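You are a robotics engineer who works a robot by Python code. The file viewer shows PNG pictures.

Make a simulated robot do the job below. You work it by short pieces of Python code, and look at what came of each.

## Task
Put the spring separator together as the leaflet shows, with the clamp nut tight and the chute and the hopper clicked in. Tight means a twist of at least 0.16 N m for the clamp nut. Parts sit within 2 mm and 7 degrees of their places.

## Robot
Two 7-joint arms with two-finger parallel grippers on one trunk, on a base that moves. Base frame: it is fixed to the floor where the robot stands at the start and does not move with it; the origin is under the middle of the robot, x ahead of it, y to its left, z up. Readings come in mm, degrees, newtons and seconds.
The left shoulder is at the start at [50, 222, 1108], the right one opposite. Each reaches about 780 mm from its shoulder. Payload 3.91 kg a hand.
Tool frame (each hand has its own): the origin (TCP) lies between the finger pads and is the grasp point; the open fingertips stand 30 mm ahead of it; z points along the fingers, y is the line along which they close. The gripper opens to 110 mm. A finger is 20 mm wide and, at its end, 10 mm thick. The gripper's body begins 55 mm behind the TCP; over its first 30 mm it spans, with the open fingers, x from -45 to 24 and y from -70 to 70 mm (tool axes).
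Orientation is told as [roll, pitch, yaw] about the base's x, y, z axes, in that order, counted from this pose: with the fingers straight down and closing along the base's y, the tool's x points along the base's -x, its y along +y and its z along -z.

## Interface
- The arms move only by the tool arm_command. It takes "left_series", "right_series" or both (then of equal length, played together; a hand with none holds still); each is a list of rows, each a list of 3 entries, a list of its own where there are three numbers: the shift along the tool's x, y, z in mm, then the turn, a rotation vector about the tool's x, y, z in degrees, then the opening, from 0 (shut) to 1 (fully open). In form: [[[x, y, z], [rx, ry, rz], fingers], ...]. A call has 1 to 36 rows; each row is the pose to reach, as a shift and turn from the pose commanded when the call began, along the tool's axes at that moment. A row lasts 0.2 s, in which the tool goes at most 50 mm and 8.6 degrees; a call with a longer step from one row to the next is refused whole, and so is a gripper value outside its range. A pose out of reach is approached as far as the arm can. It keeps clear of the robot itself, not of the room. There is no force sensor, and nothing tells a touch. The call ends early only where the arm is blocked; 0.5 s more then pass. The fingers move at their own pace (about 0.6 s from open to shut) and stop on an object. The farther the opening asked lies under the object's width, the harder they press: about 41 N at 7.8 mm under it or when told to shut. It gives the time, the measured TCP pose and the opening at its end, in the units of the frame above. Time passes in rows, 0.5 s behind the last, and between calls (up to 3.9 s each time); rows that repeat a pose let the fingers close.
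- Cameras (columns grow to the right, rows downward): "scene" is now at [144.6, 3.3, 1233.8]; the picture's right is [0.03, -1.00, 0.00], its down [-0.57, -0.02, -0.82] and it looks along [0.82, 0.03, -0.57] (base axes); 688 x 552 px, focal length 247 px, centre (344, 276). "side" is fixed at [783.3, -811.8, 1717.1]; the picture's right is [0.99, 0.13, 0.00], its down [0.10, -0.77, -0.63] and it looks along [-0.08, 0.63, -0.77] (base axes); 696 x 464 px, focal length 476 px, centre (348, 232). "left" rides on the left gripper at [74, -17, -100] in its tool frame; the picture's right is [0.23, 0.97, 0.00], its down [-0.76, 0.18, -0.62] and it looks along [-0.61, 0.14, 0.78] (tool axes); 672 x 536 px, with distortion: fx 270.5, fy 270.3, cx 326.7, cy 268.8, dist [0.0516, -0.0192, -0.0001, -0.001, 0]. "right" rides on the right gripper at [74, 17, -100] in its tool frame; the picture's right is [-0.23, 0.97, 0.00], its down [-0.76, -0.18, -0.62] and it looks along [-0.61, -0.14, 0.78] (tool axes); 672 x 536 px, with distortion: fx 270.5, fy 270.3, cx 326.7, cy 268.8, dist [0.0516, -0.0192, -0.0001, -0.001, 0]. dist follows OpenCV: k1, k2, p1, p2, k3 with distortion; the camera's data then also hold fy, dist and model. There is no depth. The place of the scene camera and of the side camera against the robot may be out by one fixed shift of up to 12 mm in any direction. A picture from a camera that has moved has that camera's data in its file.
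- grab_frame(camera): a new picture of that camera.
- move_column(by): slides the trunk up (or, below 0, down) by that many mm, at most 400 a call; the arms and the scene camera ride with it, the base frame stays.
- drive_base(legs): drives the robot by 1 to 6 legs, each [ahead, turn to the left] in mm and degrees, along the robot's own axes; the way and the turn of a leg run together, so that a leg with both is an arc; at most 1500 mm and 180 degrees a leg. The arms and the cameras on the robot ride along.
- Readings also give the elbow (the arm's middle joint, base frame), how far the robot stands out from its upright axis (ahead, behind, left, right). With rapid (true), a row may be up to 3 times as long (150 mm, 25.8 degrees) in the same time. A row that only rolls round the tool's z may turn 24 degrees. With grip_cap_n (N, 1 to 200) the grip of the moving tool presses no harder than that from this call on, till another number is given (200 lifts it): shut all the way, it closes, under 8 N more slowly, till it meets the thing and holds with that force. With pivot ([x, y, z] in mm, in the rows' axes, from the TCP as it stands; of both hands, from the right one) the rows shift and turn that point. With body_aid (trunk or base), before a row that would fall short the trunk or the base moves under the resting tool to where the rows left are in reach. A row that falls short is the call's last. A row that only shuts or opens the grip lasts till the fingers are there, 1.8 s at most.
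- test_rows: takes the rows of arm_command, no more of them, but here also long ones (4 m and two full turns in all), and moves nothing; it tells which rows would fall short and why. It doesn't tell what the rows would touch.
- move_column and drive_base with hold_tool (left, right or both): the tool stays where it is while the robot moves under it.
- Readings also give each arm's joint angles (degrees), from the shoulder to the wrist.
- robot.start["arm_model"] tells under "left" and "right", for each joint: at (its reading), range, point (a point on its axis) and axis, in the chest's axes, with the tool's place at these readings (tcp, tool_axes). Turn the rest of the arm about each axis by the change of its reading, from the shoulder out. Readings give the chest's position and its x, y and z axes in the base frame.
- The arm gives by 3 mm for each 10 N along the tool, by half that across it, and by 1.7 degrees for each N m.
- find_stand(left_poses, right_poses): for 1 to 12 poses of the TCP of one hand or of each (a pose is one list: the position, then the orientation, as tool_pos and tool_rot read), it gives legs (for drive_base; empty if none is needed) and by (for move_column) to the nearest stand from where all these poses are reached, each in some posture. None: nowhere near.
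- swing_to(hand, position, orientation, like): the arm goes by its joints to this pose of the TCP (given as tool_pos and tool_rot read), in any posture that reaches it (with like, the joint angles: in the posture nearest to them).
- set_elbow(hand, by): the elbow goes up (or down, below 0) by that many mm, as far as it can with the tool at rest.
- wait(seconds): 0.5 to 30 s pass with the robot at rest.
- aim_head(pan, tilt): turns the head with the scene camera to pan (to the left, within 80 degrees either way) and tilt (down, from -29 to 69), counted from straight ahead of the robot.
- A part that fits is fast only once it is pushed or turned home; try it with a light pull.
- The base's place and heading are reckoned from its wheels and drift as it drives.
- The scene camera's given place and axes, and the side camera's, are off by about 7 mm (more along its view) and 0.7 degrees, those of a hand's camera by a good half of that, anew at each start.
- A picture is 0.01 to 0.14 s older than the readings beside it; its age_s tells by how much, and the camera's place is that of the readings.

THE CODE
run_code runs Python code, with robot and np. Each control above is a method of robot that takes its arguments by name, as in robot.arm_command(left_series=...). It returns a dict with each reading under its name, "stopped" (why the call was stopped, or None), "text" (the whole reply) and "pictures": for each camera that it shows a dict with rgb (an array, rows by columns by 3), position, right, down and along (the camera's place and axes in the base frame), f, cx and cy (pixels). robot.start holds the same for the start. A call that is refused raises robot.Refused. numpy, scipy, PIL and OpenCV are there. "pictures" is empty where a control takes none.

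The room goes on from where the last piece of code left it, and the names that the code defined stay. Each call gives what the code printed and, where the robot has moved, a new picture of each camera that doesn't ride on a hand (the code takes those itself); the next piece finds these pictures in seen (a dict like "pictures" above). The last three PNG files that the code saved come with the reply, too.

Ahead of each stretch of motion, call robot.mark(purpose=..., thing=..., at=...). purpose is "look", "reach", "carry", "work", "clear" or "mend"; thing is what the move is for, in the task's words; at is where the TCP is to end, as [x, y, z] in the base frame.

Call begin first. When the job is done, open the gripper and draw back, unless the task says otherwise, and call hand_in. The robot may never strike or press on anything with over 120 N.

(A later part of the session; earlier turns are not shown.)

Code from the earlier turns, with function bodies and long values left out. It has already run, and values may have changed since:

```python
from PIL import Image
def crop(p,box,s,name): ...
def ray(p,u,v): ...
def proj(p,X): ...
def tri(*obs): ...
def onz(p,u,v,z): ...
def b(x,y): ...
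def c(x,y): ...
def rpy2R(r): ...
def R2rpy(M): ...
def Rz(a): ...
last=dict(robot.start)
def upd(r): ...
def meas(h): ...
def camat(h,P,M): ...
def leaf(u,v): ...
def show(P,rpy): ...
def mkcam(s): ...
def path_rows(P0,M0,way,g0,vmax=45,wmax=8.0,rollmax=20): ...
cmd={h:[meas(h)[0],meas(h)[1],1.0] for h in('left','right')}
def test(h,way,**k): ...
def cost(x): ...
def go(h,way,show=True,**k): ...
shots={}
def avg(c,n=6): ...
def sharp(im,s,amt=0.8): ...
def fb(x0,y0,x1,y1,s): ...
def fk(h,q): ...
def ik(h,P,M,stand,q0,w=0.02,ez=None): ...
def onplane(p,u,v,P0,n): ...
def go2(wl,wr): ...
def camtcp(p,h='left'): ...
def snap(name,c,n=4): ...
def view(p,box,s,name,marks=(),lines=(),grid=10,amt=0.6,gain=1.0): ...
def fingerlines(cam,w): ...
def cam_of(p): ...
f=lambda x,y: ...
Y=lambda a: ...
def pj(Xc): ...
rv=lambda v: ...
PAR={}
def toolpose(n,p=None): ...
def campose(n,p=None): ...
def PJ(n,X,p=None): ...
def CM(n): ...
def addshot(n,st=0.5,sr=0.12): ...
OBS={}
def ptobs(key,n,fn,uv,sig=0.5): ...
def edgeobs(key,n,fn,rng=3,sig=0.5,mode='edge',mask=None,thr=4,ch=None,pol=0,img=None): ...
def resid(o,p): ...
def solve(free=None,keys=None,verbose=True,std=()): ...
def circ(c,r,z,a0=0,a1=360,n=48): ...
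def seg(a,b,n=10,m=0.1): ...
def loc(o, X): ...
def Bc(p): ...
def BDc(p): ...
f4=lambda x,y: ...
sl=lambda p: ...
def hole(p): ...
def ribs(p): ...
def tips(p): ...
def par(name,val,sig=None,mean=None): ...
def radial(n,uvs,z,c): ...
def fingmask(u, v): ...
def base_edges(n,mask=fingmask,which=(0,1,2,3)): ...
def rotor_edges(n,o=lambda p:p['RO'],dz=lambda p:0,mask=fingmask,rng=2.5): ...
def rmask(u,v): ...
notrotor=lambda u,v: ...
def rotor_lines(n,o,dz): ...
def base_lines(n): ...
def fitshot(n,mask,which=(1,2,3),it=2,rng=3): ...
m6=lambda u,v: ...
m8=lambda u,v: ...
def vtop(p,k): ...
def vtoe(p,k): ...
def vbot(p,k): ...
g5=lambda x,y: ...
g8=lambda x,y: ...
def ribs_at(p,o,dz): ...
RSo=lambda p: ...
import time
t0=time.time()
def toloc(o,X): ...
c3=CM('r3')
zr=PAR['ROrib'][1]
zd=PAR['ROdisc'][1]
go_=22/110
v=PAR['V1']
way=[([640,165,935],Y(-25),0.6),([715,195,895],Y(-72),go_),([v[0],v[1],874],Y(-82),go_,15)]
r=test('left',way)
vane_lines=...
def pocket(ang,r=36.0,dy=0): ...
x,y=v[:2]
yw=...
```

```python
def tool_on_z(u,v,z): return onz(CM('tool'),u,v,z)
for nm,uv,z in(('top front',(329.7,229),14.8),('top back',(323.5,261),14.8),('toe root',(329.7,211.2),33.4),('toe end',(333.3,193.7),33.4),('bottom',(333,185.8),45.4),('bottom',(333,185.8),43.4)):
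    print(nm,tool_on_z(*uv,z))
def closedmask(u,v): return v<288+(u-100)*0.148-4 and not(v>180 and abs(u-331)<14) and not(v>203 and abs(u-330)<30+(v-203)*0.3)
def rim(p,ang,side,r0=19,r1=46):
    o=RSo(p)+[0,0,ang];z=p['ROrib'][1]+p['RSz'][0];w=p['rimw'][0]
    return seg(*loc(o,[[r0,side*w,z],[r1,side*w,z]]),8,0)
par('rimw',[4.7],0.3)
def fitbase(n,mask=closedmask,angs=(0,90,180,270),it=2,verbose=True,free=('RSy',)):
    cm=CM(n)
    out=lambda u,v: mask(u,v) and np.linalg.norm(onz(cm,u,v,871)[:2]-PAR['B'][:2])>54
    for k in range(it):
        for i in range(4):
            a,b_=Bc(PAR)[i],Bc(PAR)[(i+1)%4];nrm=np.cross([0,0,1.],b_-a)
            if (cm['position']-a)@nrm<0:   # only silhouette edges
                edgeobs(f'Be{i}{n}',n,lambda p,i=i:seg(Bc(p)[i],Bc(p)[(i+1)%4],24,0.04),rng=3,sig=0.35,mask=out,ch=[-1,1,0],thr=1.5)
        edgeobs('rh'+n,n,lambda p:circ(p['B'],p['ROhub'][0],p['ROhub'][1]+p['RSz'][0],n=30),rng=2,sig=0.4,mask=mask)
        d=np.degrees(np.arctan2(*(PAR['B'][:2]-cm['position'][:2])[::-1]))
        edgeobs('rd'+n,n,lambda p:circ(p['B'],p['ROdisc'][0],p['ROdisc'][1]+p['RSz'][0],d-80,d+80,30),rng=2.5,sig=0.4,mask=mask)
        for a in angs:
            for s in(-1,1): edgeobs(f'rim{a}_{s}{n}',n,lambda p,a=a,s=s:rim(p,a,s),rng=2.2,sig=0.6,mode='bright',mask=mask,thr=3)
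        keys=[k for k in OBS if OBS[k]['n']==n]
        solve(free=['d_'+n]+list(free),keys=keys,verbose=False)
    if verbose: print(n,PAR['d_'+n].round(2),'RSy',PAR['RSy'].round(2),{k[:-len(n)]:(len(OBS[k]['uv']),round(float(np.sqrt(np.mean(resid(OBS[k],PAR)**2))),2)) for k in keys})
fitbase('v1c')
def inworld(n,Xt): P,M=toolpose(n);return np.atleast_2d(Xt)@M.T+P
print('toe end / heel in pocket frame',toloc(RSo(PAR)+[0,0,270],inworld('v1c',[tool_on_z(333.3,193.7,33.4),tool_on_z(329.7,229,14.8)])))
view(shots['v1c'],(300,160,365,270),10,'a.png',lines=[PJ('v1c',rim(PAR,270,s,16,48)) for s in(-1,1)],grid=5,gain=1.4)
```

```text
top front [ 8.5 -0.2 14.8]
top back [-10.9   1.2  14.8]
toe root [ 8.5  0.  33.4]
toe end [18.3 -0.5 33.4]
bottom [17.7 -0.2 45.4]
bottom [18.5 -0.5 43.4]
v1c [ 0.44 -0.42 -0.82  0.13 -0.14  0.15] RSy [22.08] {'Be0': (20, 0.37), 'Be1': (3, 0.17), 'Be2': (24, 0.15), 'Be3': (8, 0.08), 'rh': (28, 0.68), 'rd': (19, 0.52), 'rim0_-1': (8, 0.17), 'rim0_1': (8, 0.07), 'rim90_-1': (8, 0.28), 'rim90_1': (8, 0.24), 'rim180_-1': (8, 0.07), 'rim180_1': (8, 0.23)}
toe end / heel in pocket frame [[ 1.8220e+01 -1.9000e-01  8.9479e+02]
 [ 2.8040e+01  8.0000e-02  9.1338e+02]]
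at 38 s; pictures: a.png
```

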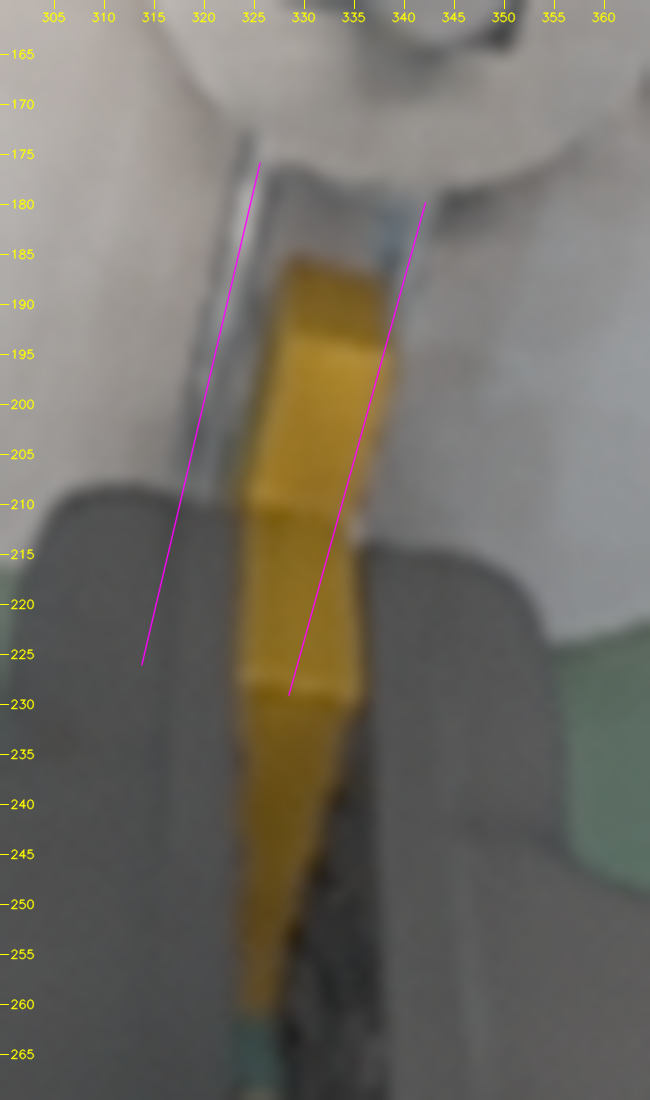

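```python
def vmask(u,v): return v<288+(u-100)*0.148-4 and not(v>198 and abs(u-328)<50+(v-203)*0.3)
def fitboard(n,mask=vmask,it=2,verbose=True):
    if 'd_'+n not in PAR: addshot(n,0.7,0.15)
    for k in range(it):
        for i in range(4): edgeobs(f'bde{i}{n}',n,lambda p,i=i:seg(BDc(p)[i],BDc(p)[(i+1)%4],40,0.02),rng=3,sig=0.4,mask=mask,thr=3,pol=1,ch=[.33,.33,.33]) if False else edgeobs(f'bde{i}{n}',n,lambda p,i=i:seg(BDc(p)[i],BDc(p)[(i+1)%4],40,0.02),rng=3,sig=0.4,mask=mask,thr=3)
        keys=[k for k in OBS if OBS[k]['n']==n]
        solve(free=['d_'+n],keys=keys,verbose=False)
    if verbose: print(n,PAR['d_'+n].round(2),{k[:-len(n)]:(len(OBS[k]['uv']),round(float(np.sqrt(np.mean(resid(OBS[k],PAR)**2))),2)) for k in keys})
fitboard('v1a');fitboard('v1b')
print('v1a top',toloc(PAR['V1'],[onz(CM('v1a'),*a,832.4) for a in((329.7,201.7),(322.3,233))]),toloc(PAR['V1'],[onz(CM('v1a'),*a,813.7) for a in((333,174),(329.3,189.5))]))
print('v1b top',toloc(PAR['V1'],[onz(CM('v1b'),*a,832.4) for a in((329.7,229),(323.5,261))]),toloc(PAR['V1'],[onz(CM('v1b'),*a,813.7) for a in((333.3,193.7),(329.7,211.2))]))
print('tool v1b in vane frame',toloc(PAR['V1'],toolpose('v1b')[0]))
```

```text
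v1a [ 0.67  0.28 -0.5  -0.09  0.01  0.07] {'bde0': (40, 0.08), 'bde1': (20, 0.15), 'bde3': (12, 0.81)}
v1b [ 0.73  0.81  0.11 -0.05 -0.05  0.27] {'bde0': (39, 0.08), 'bde1': (16, 0.12), 'bde3': (13, 0.14)}
v1a top [[ 1.038e+01 -5.000e-01  8.324e+02]
 [-9.890e+00 -7.000e-01  8.324e+02]] [[ 1.916e+01 -6.400e-01  8.137e+02]
 [ 9.640e+00 -6.900e-01  8.137e+02]]
v1b top [[ 9.230e+00 -7.200e-01  8.324e+02]
 [-1.019e+01 -1.970e+00  8.324e+02]] [[ 1.898e+01 -5.100e-01  8.137e+02]
 [ 9.080e+00 -1.010e+00  8.137e+02]]
tool v1b in vane frame [[ 6.9000e-01 -8.4000e-01  8.4711e+02]]
at 38 s; pictures: none, as the robot has not moved
```

```python
def dirv(ang): a=np.radians(PAR['RSy'][0]+ang);return np.array([np.cos(a),np.sin(a),0.])
P=cmd['left'][0]-1.0*dirv(270)
robot.mark(purpose='work',thing='vane 1',at=[P[0],P[1],914])
go('left',[([P[0],P[1],925],Y(yw),0,4),([P[0],P[1],914],Y(yw),0,3)])
p=snap('v1d','left');addshot('v1d',0.7,0.15);fitbase('v1d')
print('toe end / blade in pocket frame',toloc(RSo(PAR)+[0,0,270],inworld('v1d',[tool_on_z(333.3,193.7,33.4),tool_on_z(329.7,229,14.8)])))
view(shots['v1d'],(290,160,375,270),10,'a.png',lines=[PJ('v1d',rim(PAR,270,s,16,48)) for s in(-1,1)],grid=5,gain=1.4)
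```

```text
left t 39.3 pos [560.8 105.3 915.1] err [-0.8 -1.1  1.1] rot [0.1, 0.2, -67.8] rerr [ 0.22 -0.02  0.1 ] w 4.6 q [81.5, 120.8, -86.3, 129.5, 90.8, -84.6, -53.9] elbow [280.4, 155.4, 1132.0]
v1d [ 0.46 -0.01  0.53  0.21 -0.17  0.21] RSy [22.31] {'Be0': (20, 0.37), 'Be1': (3, 0.2), 'Be2': (24, 0.18), 'Be3': (8, 0.12), 'rh': (24, 0.69), 'rd': (19, 0.84), 'rim0_-1': (8, 0.26), 'rim0_1': (8, 0.16), 'rim90_-1': (8, 0.27), 'rim90_1': (8, 0.24), 'rim180_-1': (8, 0.07), 'rim180_1': (8, 0.28)}
toe end / blade in pocket frame [[ 1.6810e+01 -7.0000e-02  8.8117e+02]
 [ 2.6650e+01  1.5000e-01  8.9975e+02]]
at 39 s; pictures: scene, side, a.png
```

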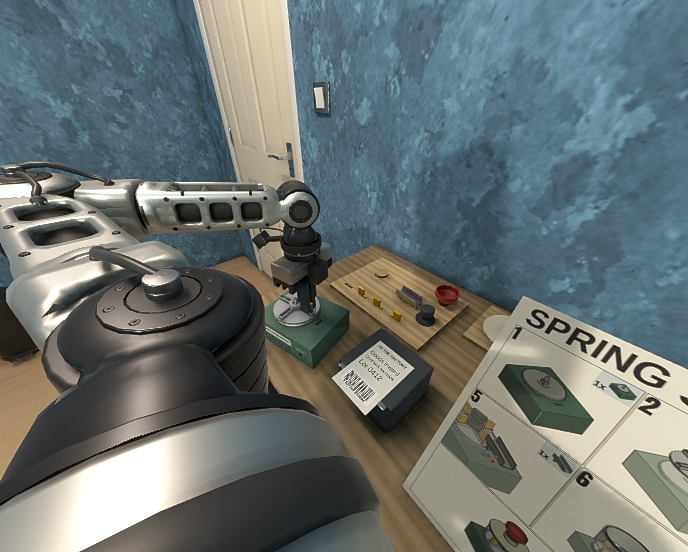

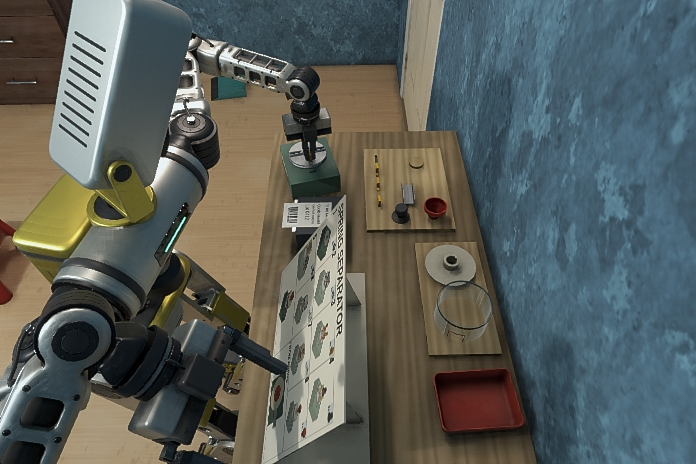

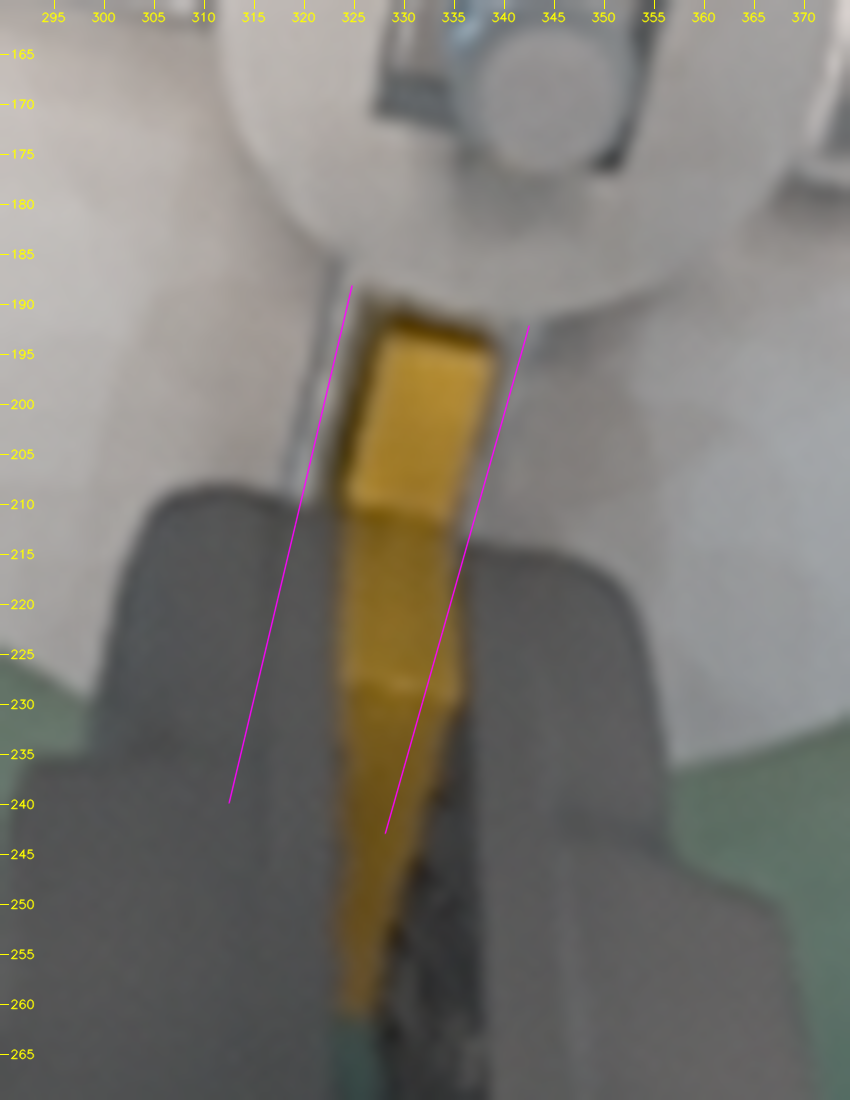

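```python
robot.mark(purpose='clear',thing='vane 1',at=[P[0],P[1],945])
go('left',[([P[0],P[1],914],Y(yw),go_),([P[0],P[1],944],Y(yw),go_,15)])
p=snap('v1e','left');addshot('v1e',0.7,0.15)
m22=lambda u,v: v<288+(u-100)*0.148-4 and not(v>198 and abs(u-328)<50+(v-203)*0.3) and not(v>160 and abs(u-331)<14)
fitbase('v1e',mask=m22)
def seated_lines(n,ang,ztop=899.8,rc=36.4):
    o=RSo(PAR)+[0,0,ang];t=3.1
    top=loc(o,[[rc-10,t,ztop],[rc-10,-t,ztop],[rc+10,-t,ztop],[rc+10,t,ztop],[rc-10,t,ztop]]);zt=ztop-18.6
    toe=loc(o,[[rc-10,t,zt],[rc-19.3,t,zt],[rc-19.3,-t,zt],[rc-10,-t,zt]])
    return [PJ(n,top),PJ(n,toe)]
view(p,(280,140,380,270),8,'a.png',lines=seated_lines('v1e',270),grid=10,gain=1.2)
v=PAR['V2']
robot.mark(purpose='reach',thing='vane 2',at=[v[0],v[1],847])
go('left',[([650,128,935],Y(-75),go_),([722,150,897],Y(-81),go_),([v[0],v[1],874],Y(-82),go_,14)])
p=snap('v2a','left');fitboard('v2a')
view(p,(260,140,400,280),7,'b.png',lines=vane_lines('v2a','V2')+vane_lines('v2a','V3'),grid=10)
```

```text
left t 40.6 pos [561.2 105.3 944.3] err [-0.4 -1.1  0.3] rot [0.1, 0.2, -67.8] rerr [ 0.22 -0.02  0.1 ] w 21.7 q [82.8, 121.1, -79.9, 129.4, 95.1, -90.7, -54.1] elbow [276.5, 153.7, 1129.7]
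v1e [-0.   -0.38 -0.81  0.24 -0.18  0.18] RSy [22.28] {'Be0': (21, 0.46), 'Be1': (5, 0.2), 'Be2': (21, 0.17), 'Be3': (5, 0.08), 'rh': (25, 0.62), 'rd': (14, 0.35), 'rim0_-1': (8, 0.29), 'rim0_1': (8, 0.07), 'rim90_-1': (5, 0.1), 'rim90_1': (8, 0.19), 'rim180_-1': (8, 0.09), 'rim180_1': (8, 0.2)}
left t 42.5 pos [734.7 152.6 874.3] err [-0.  -0.3  0.3] rot [-0.1, 0.2, -81.8] rerr [0.18 0.13 0.2 ] w 21.7 q [73.6, 86.8, -81.1, 89.2, 89.2, -82.8, -74.5] elbow [451.5, 170.0, 1101.1]
v2a [ 0.74  0.39 -0.2   0.02 -0.02  0.18] {'bde0': (26, 0.08), 'bde1': (23, 0.07), 'bde3': (18, 0.21)}
at 42 s; pictures: scene, side, a.png, b.png
```

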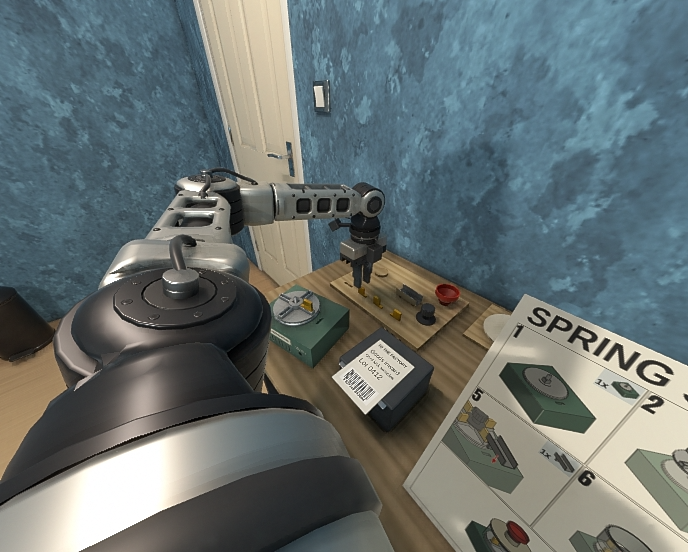

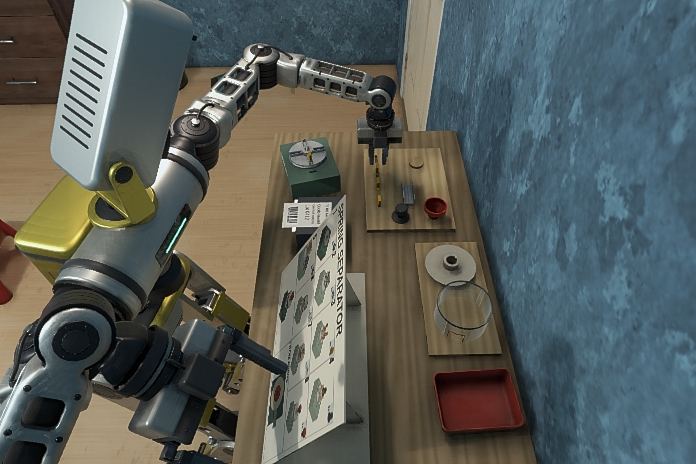

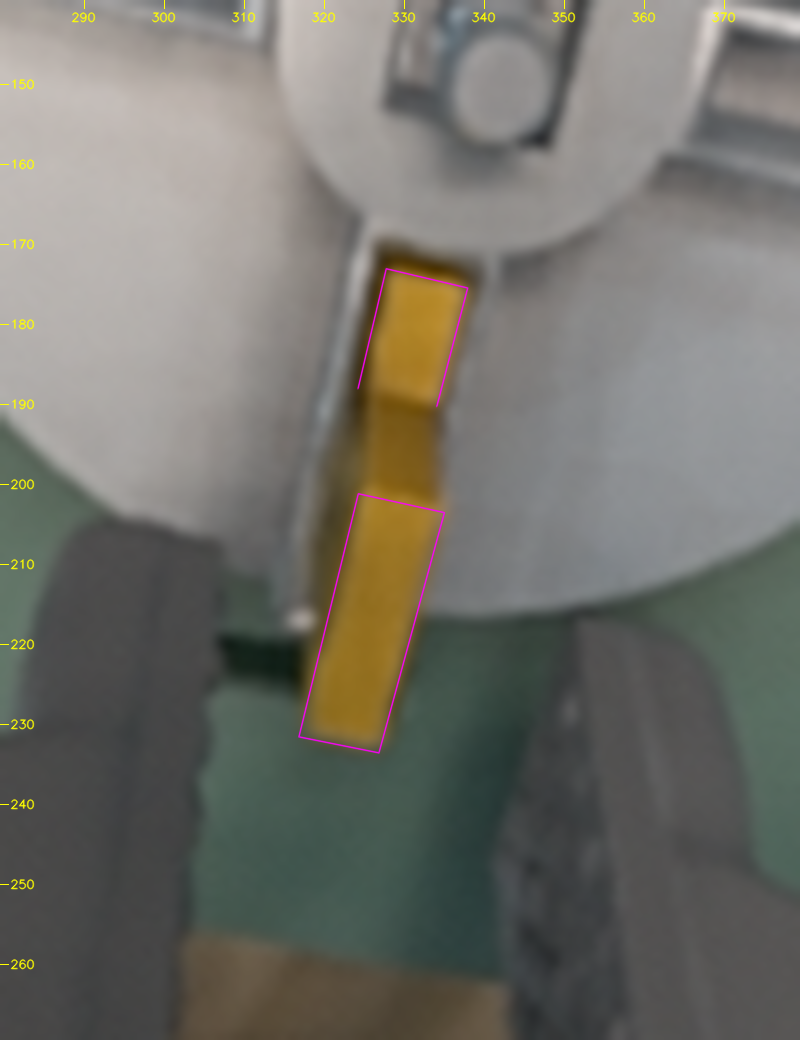

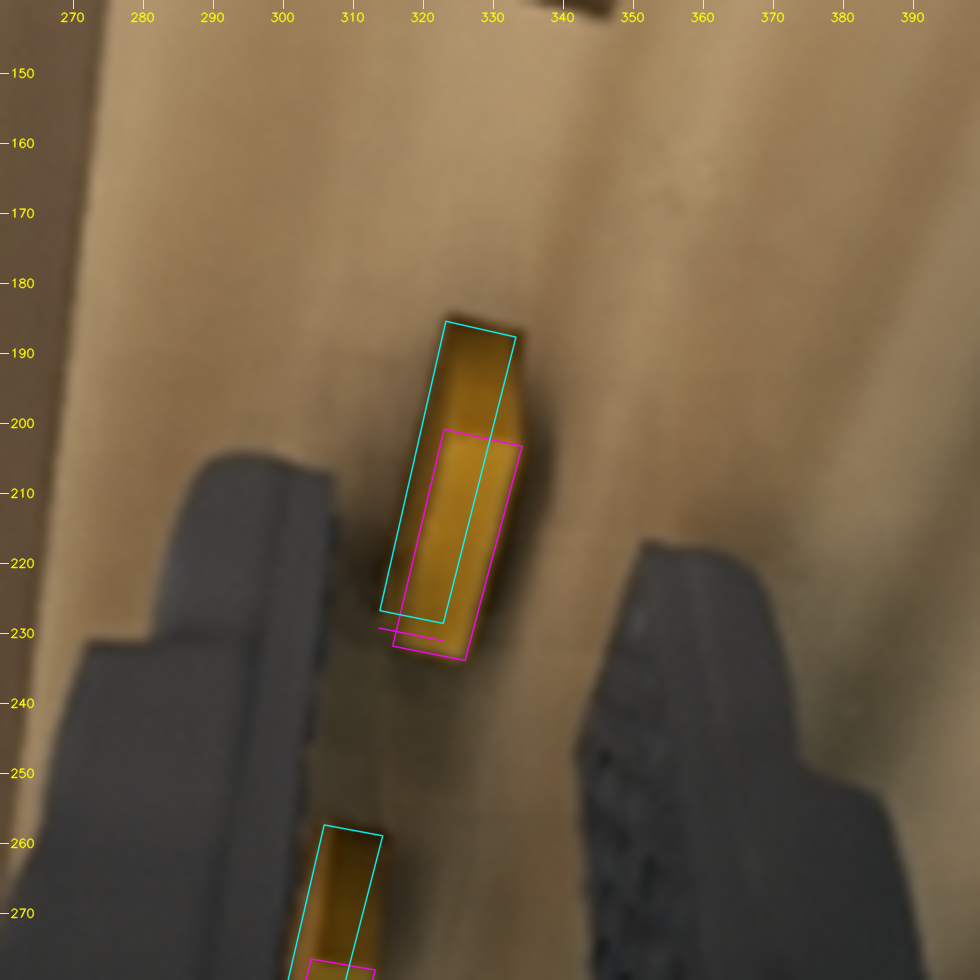

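```python
def pick_carry(i,xy,ang,yaw,r,via):
    x,y=xy
    go('left',[([x,y,847],Y(-82),go_,9),([x,y,847],Y(-82),0)])
    snap(f'v{i}b','left');fitboard(f'v{i}b')
    if not 2<last['left_gripper_width']<8: print('no grip');return
    t=pocket(ang,r)
    robot.mark(purpose='carry',thing=f'vane {i}',at=[t[0],t[1],914])
    go('left',[([x,y,862],Y(-82),0,8)]+via(x,y,t)+[([t[0],t[1],945],Y(yaw),0,18),([t[0],t[1],929],Y(yaw),0,8)])
    n=f'v{i}c';snap(n,'left');addshot(n,0.7,0.15)
    print('tool at grasp in vane frame',toloc(PAR[f'V{i}'],toolpose(f'v{i}b')[0]))
yw=PAR['RSy'][0]-90
pick_carry(2,v[:2]+[-0.4,-0.4],90,yw,36.5,lambda x,y,t:[([x-8,y,895],Y(-80),0,20),([680,160,940],Y(-76),0,35),([565,171,955],Y(yw),0,40)])
mh=lambda u,v: closedmask(u,v)
fitbase('v2c',angs=(0,180))
view(shots['v2c'],(220,130,440,320),6,'a.png',lines=rotor_lines('v2c',RSo(PAR),PAR['RSz'][0])+base_lines('v2c'),grid=10)
view(shots['v2c'],(300,160,365,270),10,'b.png',lines=[PJ('v2c',rim(PAR,90,s,16,48)) for s in(-1,1)],grid=5,gain=1.4)
```

```text
left t 44.1 pos [734.2 152.7 846.8] err [-0.1  0.2 -0.2] rot [0.0, 0.2, -81.8] rerr [0.2  0.03 0.2 ] w 4.7 q [70.7, 86.1, -82.7, 88.4, 89.0, -78.1, -74.5] elbow [455.1, 168.8, 1099.2]
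v2b [ 0.66  0.81  0.1   0.05 -0.04  0.2 ] {'bde1': (15, 0.04), 'bde3': (17, 0.17), 'bde0': (12, 0.05)}
left t 47.1 pos [534.  172.  929.7] err [-0.6 -0.6  0.7] rot [-0.2, 0.1, -67.5] rerr [0.02 0.22 0.22] w 4.7 q [83.0, 127.2, -85.1, 119.6, 93.4, -87.5, -69.9] elbow [245.8, 141.8, 1131.3]
tool at grasp in vane frame [[-3.600e-01  3.200e-01  8.471e+02]]
v2c [ 0.12 -0.56 -1.12 -0.12 -0.03  0.15] RSy [23.06] {'Be0': (22, 0.23), 'Be2': (14, 0.14), 'rd': (8, 0.32), 'rim0_1': (1, 1.87), 'rim180_-1': (7, 0.26), 'rim180_1': (7, 0.45)}
at 47 s; pictures: scene, side, a.png, b.png
```

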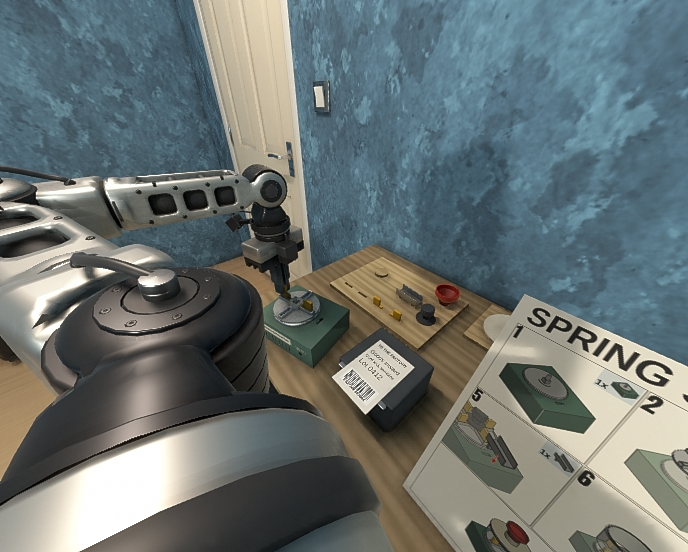

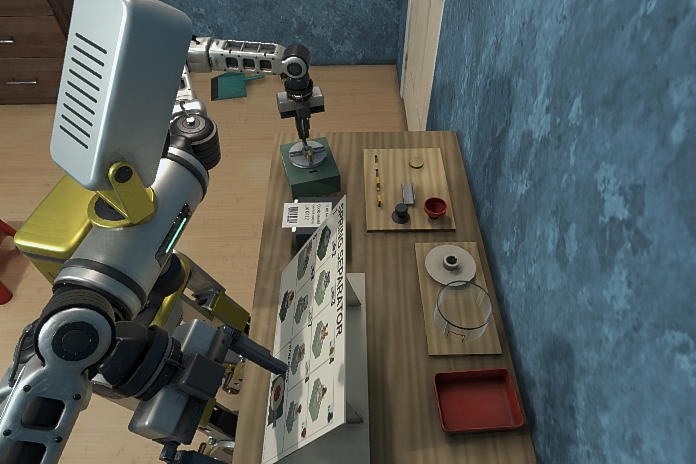

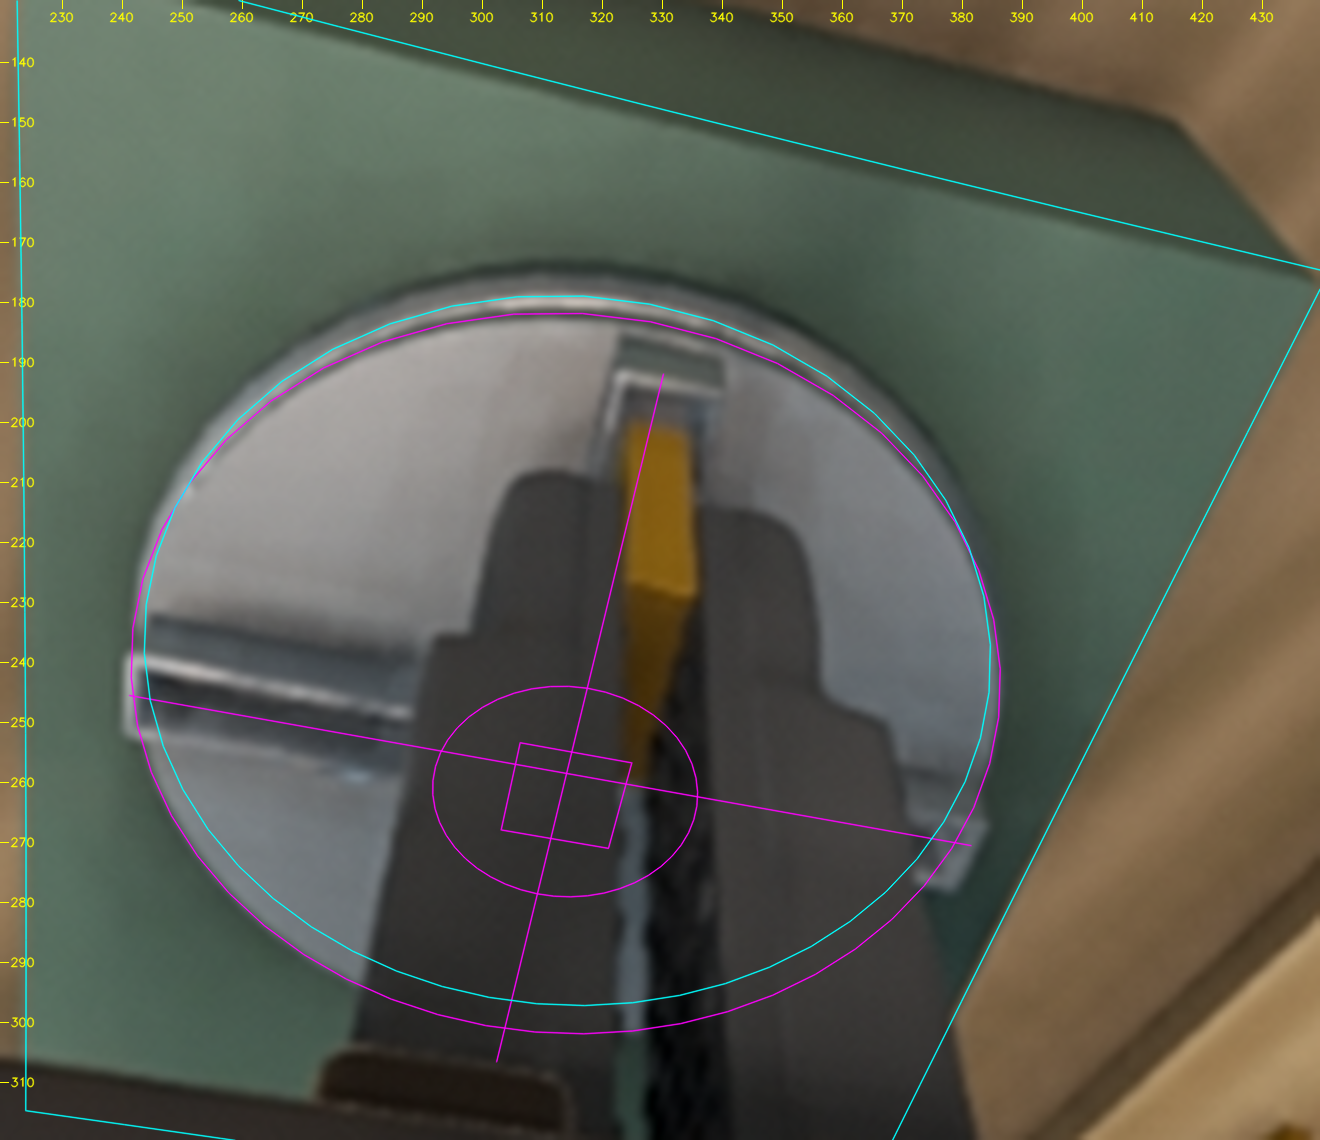

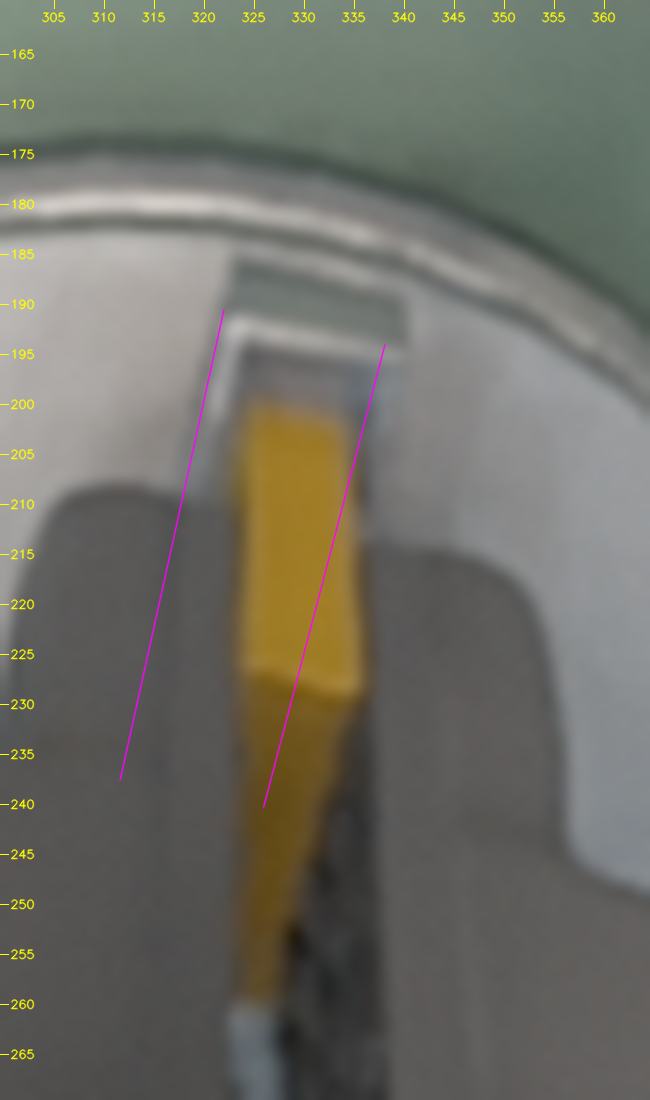

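```python
PAR['RSy'][0]=22.3
def ribend(p,ang,r=48.0): return loc(RSo(p)+[0,0,ang],[r,0,p['ROrib'][1]+p['RSz'][0]])
ptobs('re90v2c','v2c',lambda p:np.vstack([ribend(p,90),ribend(p,180),ribend(p,0)]),[(331.1,193.3),(241.2,245.5),(380.7,272)],0.4)
edgeobs('Be1v2c','v2c',lambda p:seg(Bc(p)[1],Bc(p)[2],20),rng=3,sig=0.4,mask=closedmask)
OBS.pop('rim0_1v2c',None)
solve(free=['d_v2c'],keys=[k for k in OBS if OBS[k]['n']=='v2c'])
a=tool_on_z(329.7,227.7,14.8);b_=tool_on_z(329.3,201,44.5);print(a,b_)
print(toloc(RSo(PAR)+[0,0,90],inworld('v2c',[a,b_])))
print('rib end seen',toloc(RSo(PAR)+[0,0,90],onz(CM('v2c'),331.1,193.3,878.4)))
```

```text
d_v2c [-0.29  0.42 -0.74 -0.16  0.03  0.21] +- [0.19 0.17 0.17 0.12 0.12 0.08]
{'Be0v2c': (22, 0.48), 'Be2v2c': (14, 0.19), 'rdv2c': (8, 0.64), 'rim180_-1v2c': (7, 0.16), 'rim180_1v2c': (7, 0.44), 're90v2c': (3, 0.4), 'Be1v2c': (20, 0.45)}
[ 9.2 -0.3 14.8] [ 9.1 -0.2 44.5]
[[4.6160e+01 4.5000e-01 9.1344e+02]
 [4.5990e+01 4.0000e-01 8.8374e+02]]
rib end seen [[ 4.841e+01 -6.000e-02  8.784e+02]]
at 47 s; pictures: none, as the robot has not moved
```

```python
def insert(i,ang,dr,dl,yaw,z=914):
    P=cmd['left'][0]+dr*dirv(ang)+dl*dirv(ang+90)
    robot.mark(purpose='work',thing=f'vane {i}',at=[P[0],P[1],z])
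    go('left',[([P[0],P[1],925],Y(yaw),0,4),([P[0],P[1],z],Y(yaw),0,3)])
    n=f'v{i}d';snap(n,'left');addshot(n,0.7,0.15);return P
def fitbase(n,mask=closedmask,angs=(0,90,180,270),it=2,verbose=True,free=()):
    cm=CM(n)
    out=lambda u,v: mask(u,v) and np.linalg.norm(onz(cm,u,v,871)[:2]-PAR['B'][:2])>56
    for k in range(it):
        for i in range(4):
            a,b_=Bc(PAR)[i],Bc(PAR)[(i+1)%4];nrm=np.cross([0,0,1.],b_-a);nrm/=np.linalg.norm(nrm)
            dd=(cm['position']-a)@nrm
            if dd<0: edgeobs(f'Be{i}{n}',n,lambda p,i=i:seg(Bc(p)[i],Bc(p)[(i+1)%4],24,0.04),rng=3,sig=0.35,mask=out,ch=[-1,1,0],thr=1.5)
            elif dd>25 and i!=0: edgeobs(f'Be{i}{n}',n,lambda p,i=i:seg(Bc(p)[i],Bc(p)[(i+1)%4],24,0.04),rng=3,sig=0.35,mask=out,thr=3)
        edgeobs('rh'+n,n,lambda p:circ(p['B'],p['ROhub'][0],p['ROhub'][1]+p['RSz'][0],n=30),rng=2,sig=0.4,mask=mask)
        d=np.degrees(np.arctan2(*(PAR['B'][:2]-cm['position'][:2])[::-1]))
        edgeobs('rd'+n,n,lambda p:circ(p['B'],p['ROdisc'][0],p['ROdisc'][1]+p['RSz'][0],d-80,d+80,30),rng=2.5,sig=0.4,mask=mask)
        for a in angs:
            for s in(-1,1): edgeobs(f'rim{a}_{s}{n}',n,lambda p,a=a,s=s:rim(p,a,s),rng=2.2,sig=0.6,mode='bright',mask=mask,thr=3)
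        for k_ in [k_ for k_ in OBS if OBS[k_]['n']==n and OBS[k_]['nr'] is not None and len(OBS[k_]['uv'])<3]: OBS.pop(k_)
        keys=[k for k in OBS if OBS[k]['n']==n]
        solve(free=['d_'+n]+list(free),keys=keys,verbose=False)
    if verbose: print(n,PAR['d_'+n].round(2),'RSy',PAR['RSy'].round(2),{k[:-len(n)]:(len(OBS[k]['uv']),round(float(np.sqrt(np.mean(resid(OBS[k],PAR)**2))),2)) for k in keys})
P=insert(2,90,0.4,-0.45,yw)
fitbase('v2d',angs=(180,))
print(toloc(RSo(PAR)+[0,0,90],inworld('v2d',[a,b_])))
view(shots['v2d'],(290,170,375,270),10,'b.png',lines=[PJ('v2d',rim(PAR,90,s,16,48)) for s in(-1,1)],grid=5,gain=1.4)
```

```text
left t 48.6 pos [535.3 172.9 916. ] err [ 0.5 -0.2  2. ] rot [-0.1, 0.0, -67.5] rerr [-0.04  0.09  0.22] w 4.7 q [83.0, 127.0, -87.3, 119.4, 92.4, -85.5, -70.0] elbow [250.0, 138.6, 1127.7]
v2d [ 0.18  1.01  1.35 -0.28  0.05  0.22] RSy [22.3] {'Be0': (20, 0.38), 'Be1': (24, 0.3), 'Be2': (14, 0.2), 'rd': (8, 0.55), 'rim180_-1': (7, 0.44), 'rim180_1': (7, 0.47)}
[[ 4.6910e+01 -6.4000e-01  9.0051e+02]
 [ 4.6680e+01 -6.6000e-01  8.7081e+02]]
at 49 s; pictures: scene, side, b.png
```

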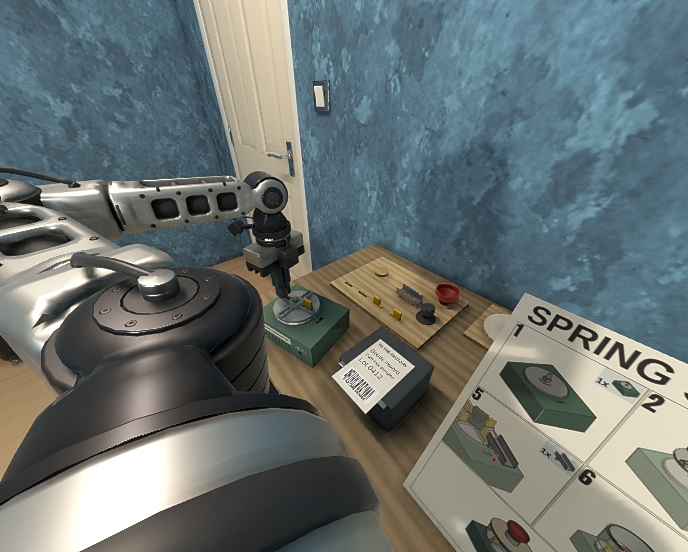

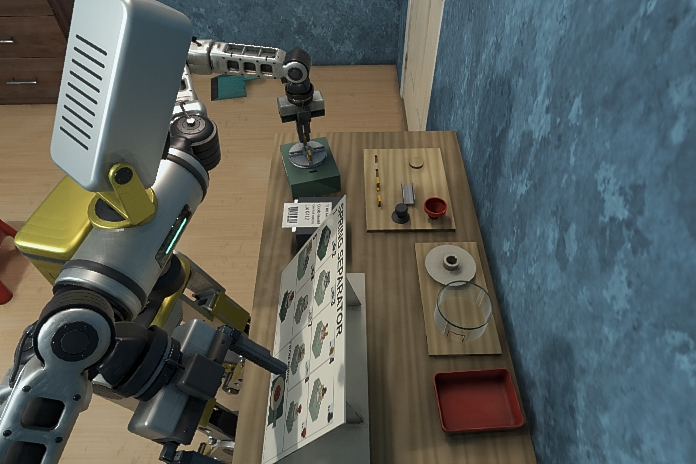

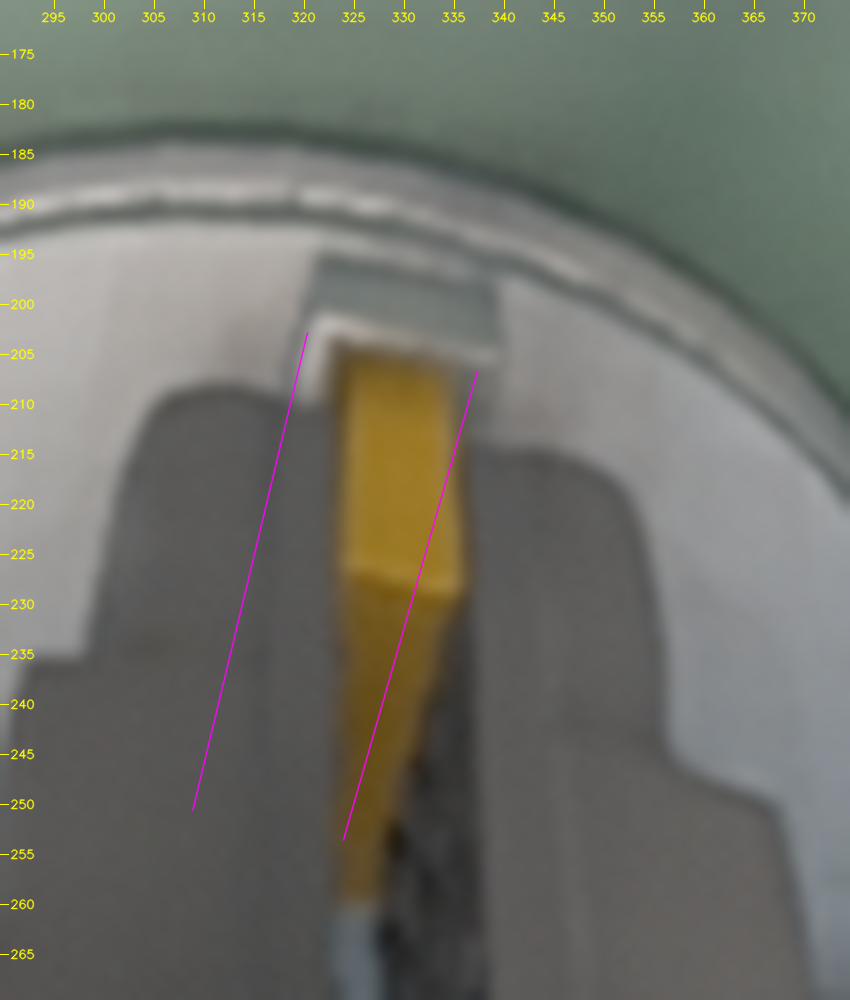

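```python
def release(i,P,yaw,ang,angs):
    robot.mark(purpose='clear',thing=f'vane {i}',at=[P[0],P[1],946])
    go('left',[(cmd['left'][0],Y(yaw),go_),([P[0],P[1],946],Y(yaw),go_,16)])
    n=f'v{i}e';p=snap(n,'left');addshot(n,0.7,0.15);fitbase(n,mask=m22,angs=angs)
    view(p,(230,100,430,300),5,'a.png',lines=sum([seated_lines(n,a) for a in ang],[]),grid=10,gain=1.2)
release(2,P,yw,(90,270),(180,))
v=PAR['V3']
robot.mark(purpose='reach',thing='vane 3',at=[v[0],v[1],847])
go('left',[([640,140,942],Y(-75),go_),([728,102,897],Y(-81),go_),([v[0]-0.4,v[1]-0.3,874],Y(-82),go_,14)])
p=snap('v3a','left');fitboard('v3a')
view(p,(260,140,400,280),7,'b.png',lines=vane_lines('v3a','V3')+vane_lines('v3a','V4'),grid=10)
Image.fromarray(p['rgb']).save('c.png')
```

```text
left t 50.0 pos [534.6 172.9 946.8] err [-0.2 -0.2  0.8] rot [-0.1, 0.0, -67.5] rerr [-0.04  0.09  0.22] w 21.7 q [82.5, 127.3, -80.8, 119.2, 95.6, -90.7, -70.1] elbow [248.7, 140.9, 1132.7]
v2e [ 0.01  0.77  0.1  -0.14  0.01  0.22] RSy [22.3] {'Be0': (24, 0.51), 'Be1': (24, 0.26), 'Be2': (10, 0.17), 'rd': (5, 0.77), 'rim180_-1': (4, 0.3), 'rim180_1': (4, 0.44), 'Be3': (3, 1.57)}
left t 52.0 pos [741.2  95.7 873.9] err [-0.6 -1.4 -0.1] rot [-0.2, 0.2, -81.8] rerr [0.17 0.23 0.2 ] w 21.7 q [74.6, 83.8, -81.7, 96.9, 87.5, -83.5, -63.6] elbow [467.1, 163.5, 1096.9]
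v3a [ 0.7   0.1  -0.49  0.04  0.02  0.15] {'bde1': (23, 0.09), 'bde3': (17, 0.23)}
at 52 s; pictures: scene, side, a.png, b.png, c.png
```

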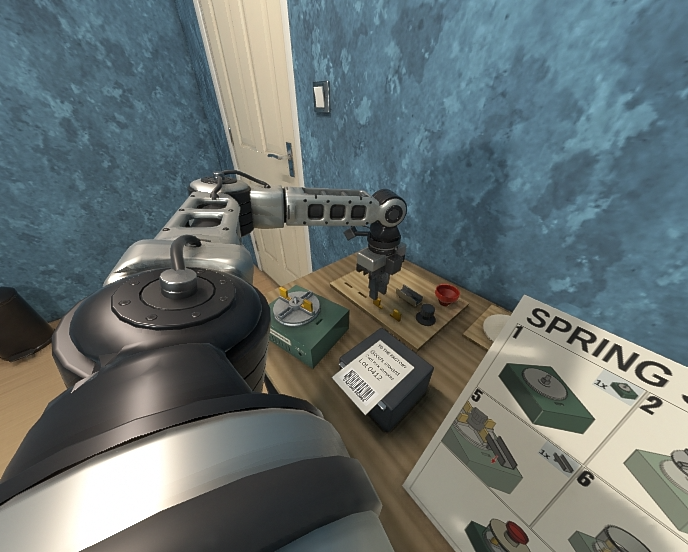

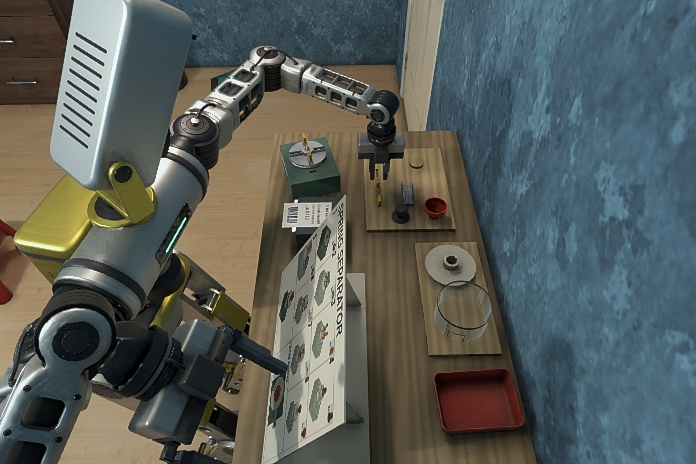

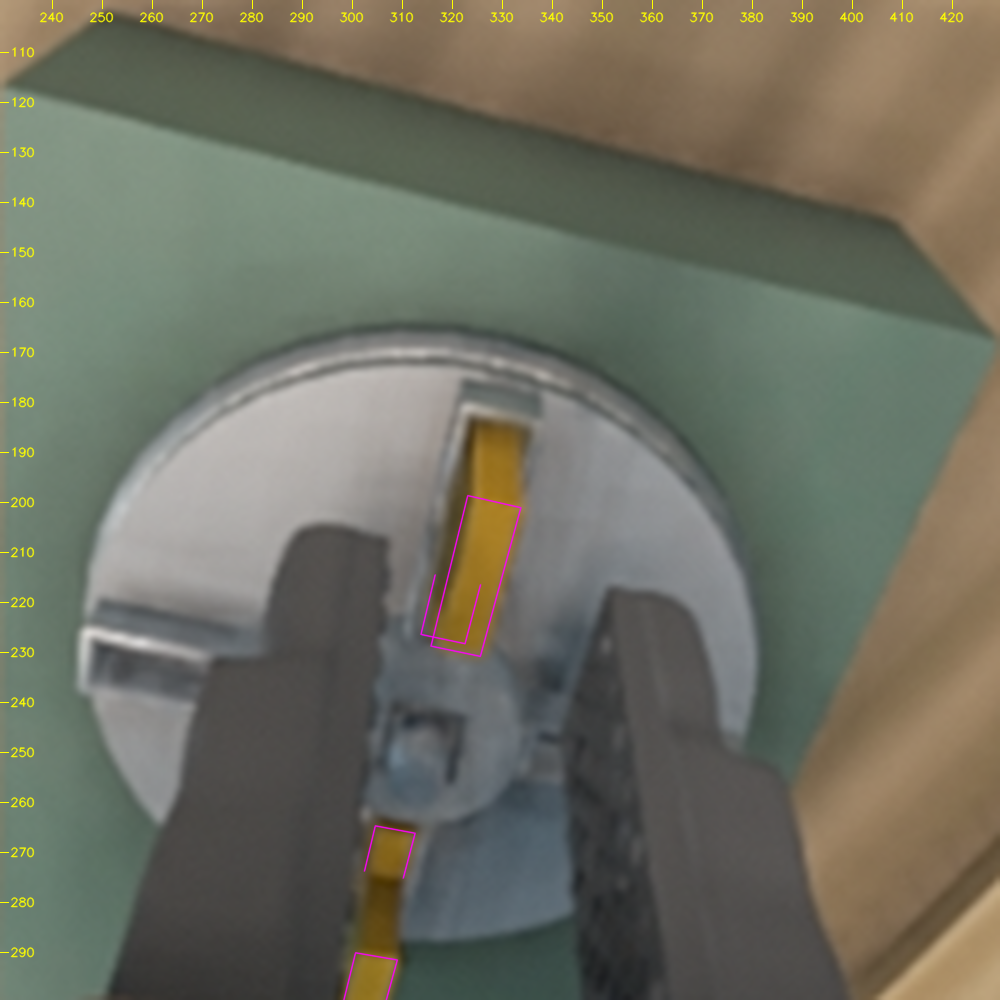

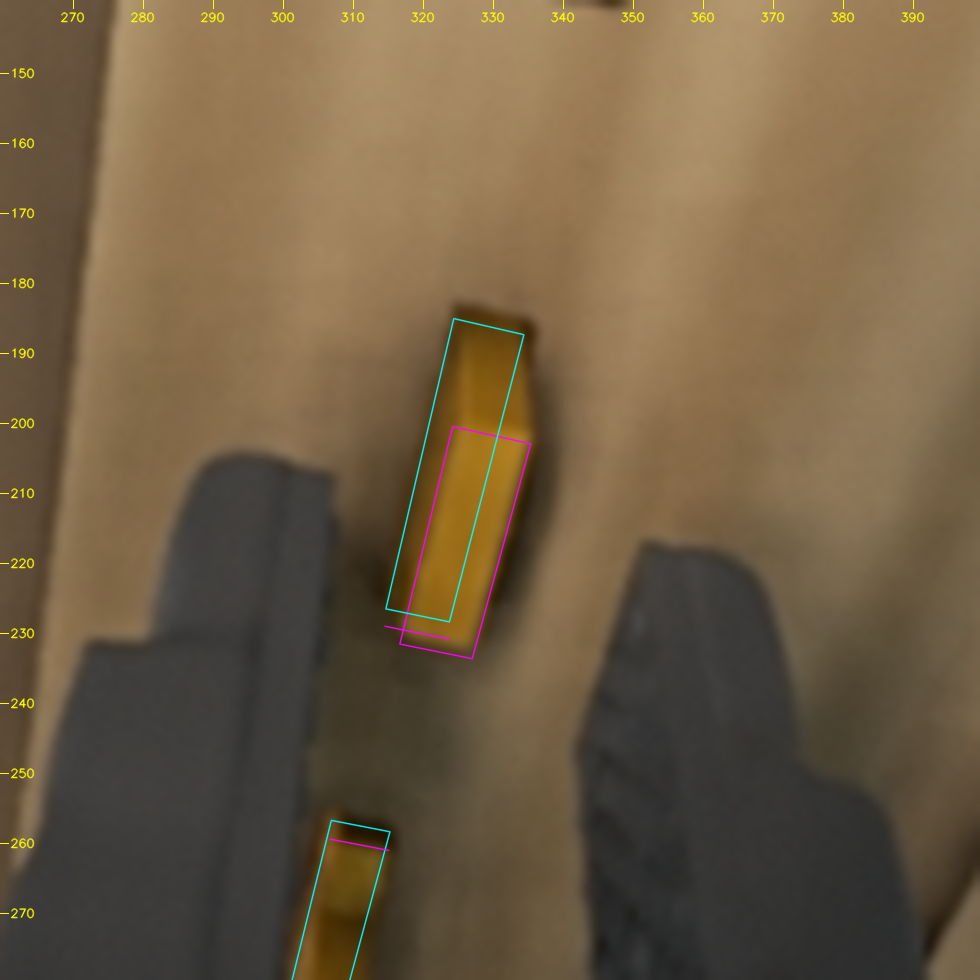

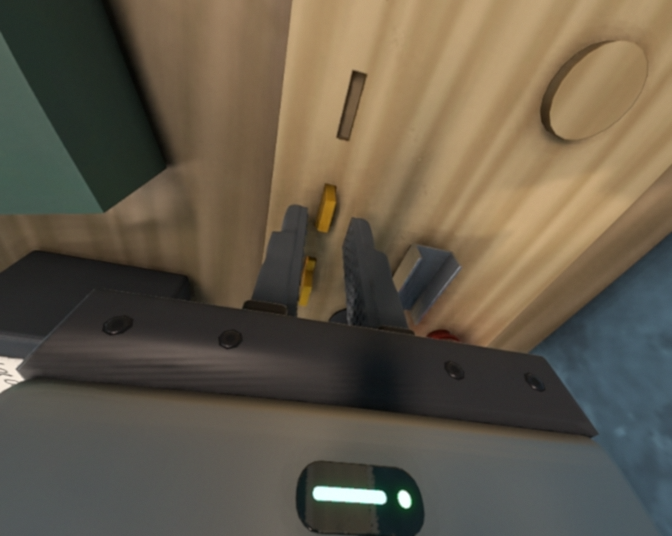

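```python
yw2=22.3
pick_carry(3,cmd['left'][0][:2]+[-0.1,0.2],180,yw2,36.5,lambda x,y,t:[([x-8,y+2,897],Y(-74),0,20),([690,110,945],Y(-48),0,35),([590,130,962],Y(-2),0,40),([535,130,960],Y(yw2),0,25)])
fitbase('v3c',angs=())
view(shots['v3c'],(220,130,440,320),6,'a.png',lines=rotor_lines('v3c',RSo(PAR),PAR['RSz'][0])+base_lines('v3c')+seated_lines('v3c',90)+seated_lines('v3c',270),grid=10)
view(shots['v3c'],(300,160,365,270),10,'b.png',lines=[PJ('v3c',rim(PAR,180,s,16,48)) for s in(-1,1)],grid=5,gain=1.4)
```

```text
left t 53.6 pos [741.1  97.3 846.9] err [-0.6  0.  -0.1] rot [-0.2, 0.3, -81.8] rerr [0.27 0.24 0.2 ] w 4.5 q [71.5, 83.0, -83.2, 95.7, 86.5, -79.0, -63.8] elbow [467.9, 166.9, 1092.9]
v3b [ 0.8   0.11 -0.49  0.08  0.04  0.22] {'bde1': (15, 0.09), 'bde3': (18, 0.28)}
left t 58.4 pos [515.5 125.2 929.9] err [0.9 0.3 0.9] rot [0.2, 0.1, 22.4] rerr [0.15 0.17 0.1 ] w 4.5 q [84.2, 131.9, -84.4, 131.4, 93.7, -88.5, 27.0] elbow [226.9, 129.7, 1125.8]
tool at grasp in vane frame [[3.0000e-02 3.0000e-01 8.4651e+02]]
v3c [-0.56 -1.01  0.25 -0.03  0.09 -0.11] RSy [22.3] {'Be1': (17, 0.14), 'Be2': (10, 0.12), 'Be3': (24, 0.12), 'rd': (6, 0.79)}
at 58 s; pictures: scene, side, a.png, b.png
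```

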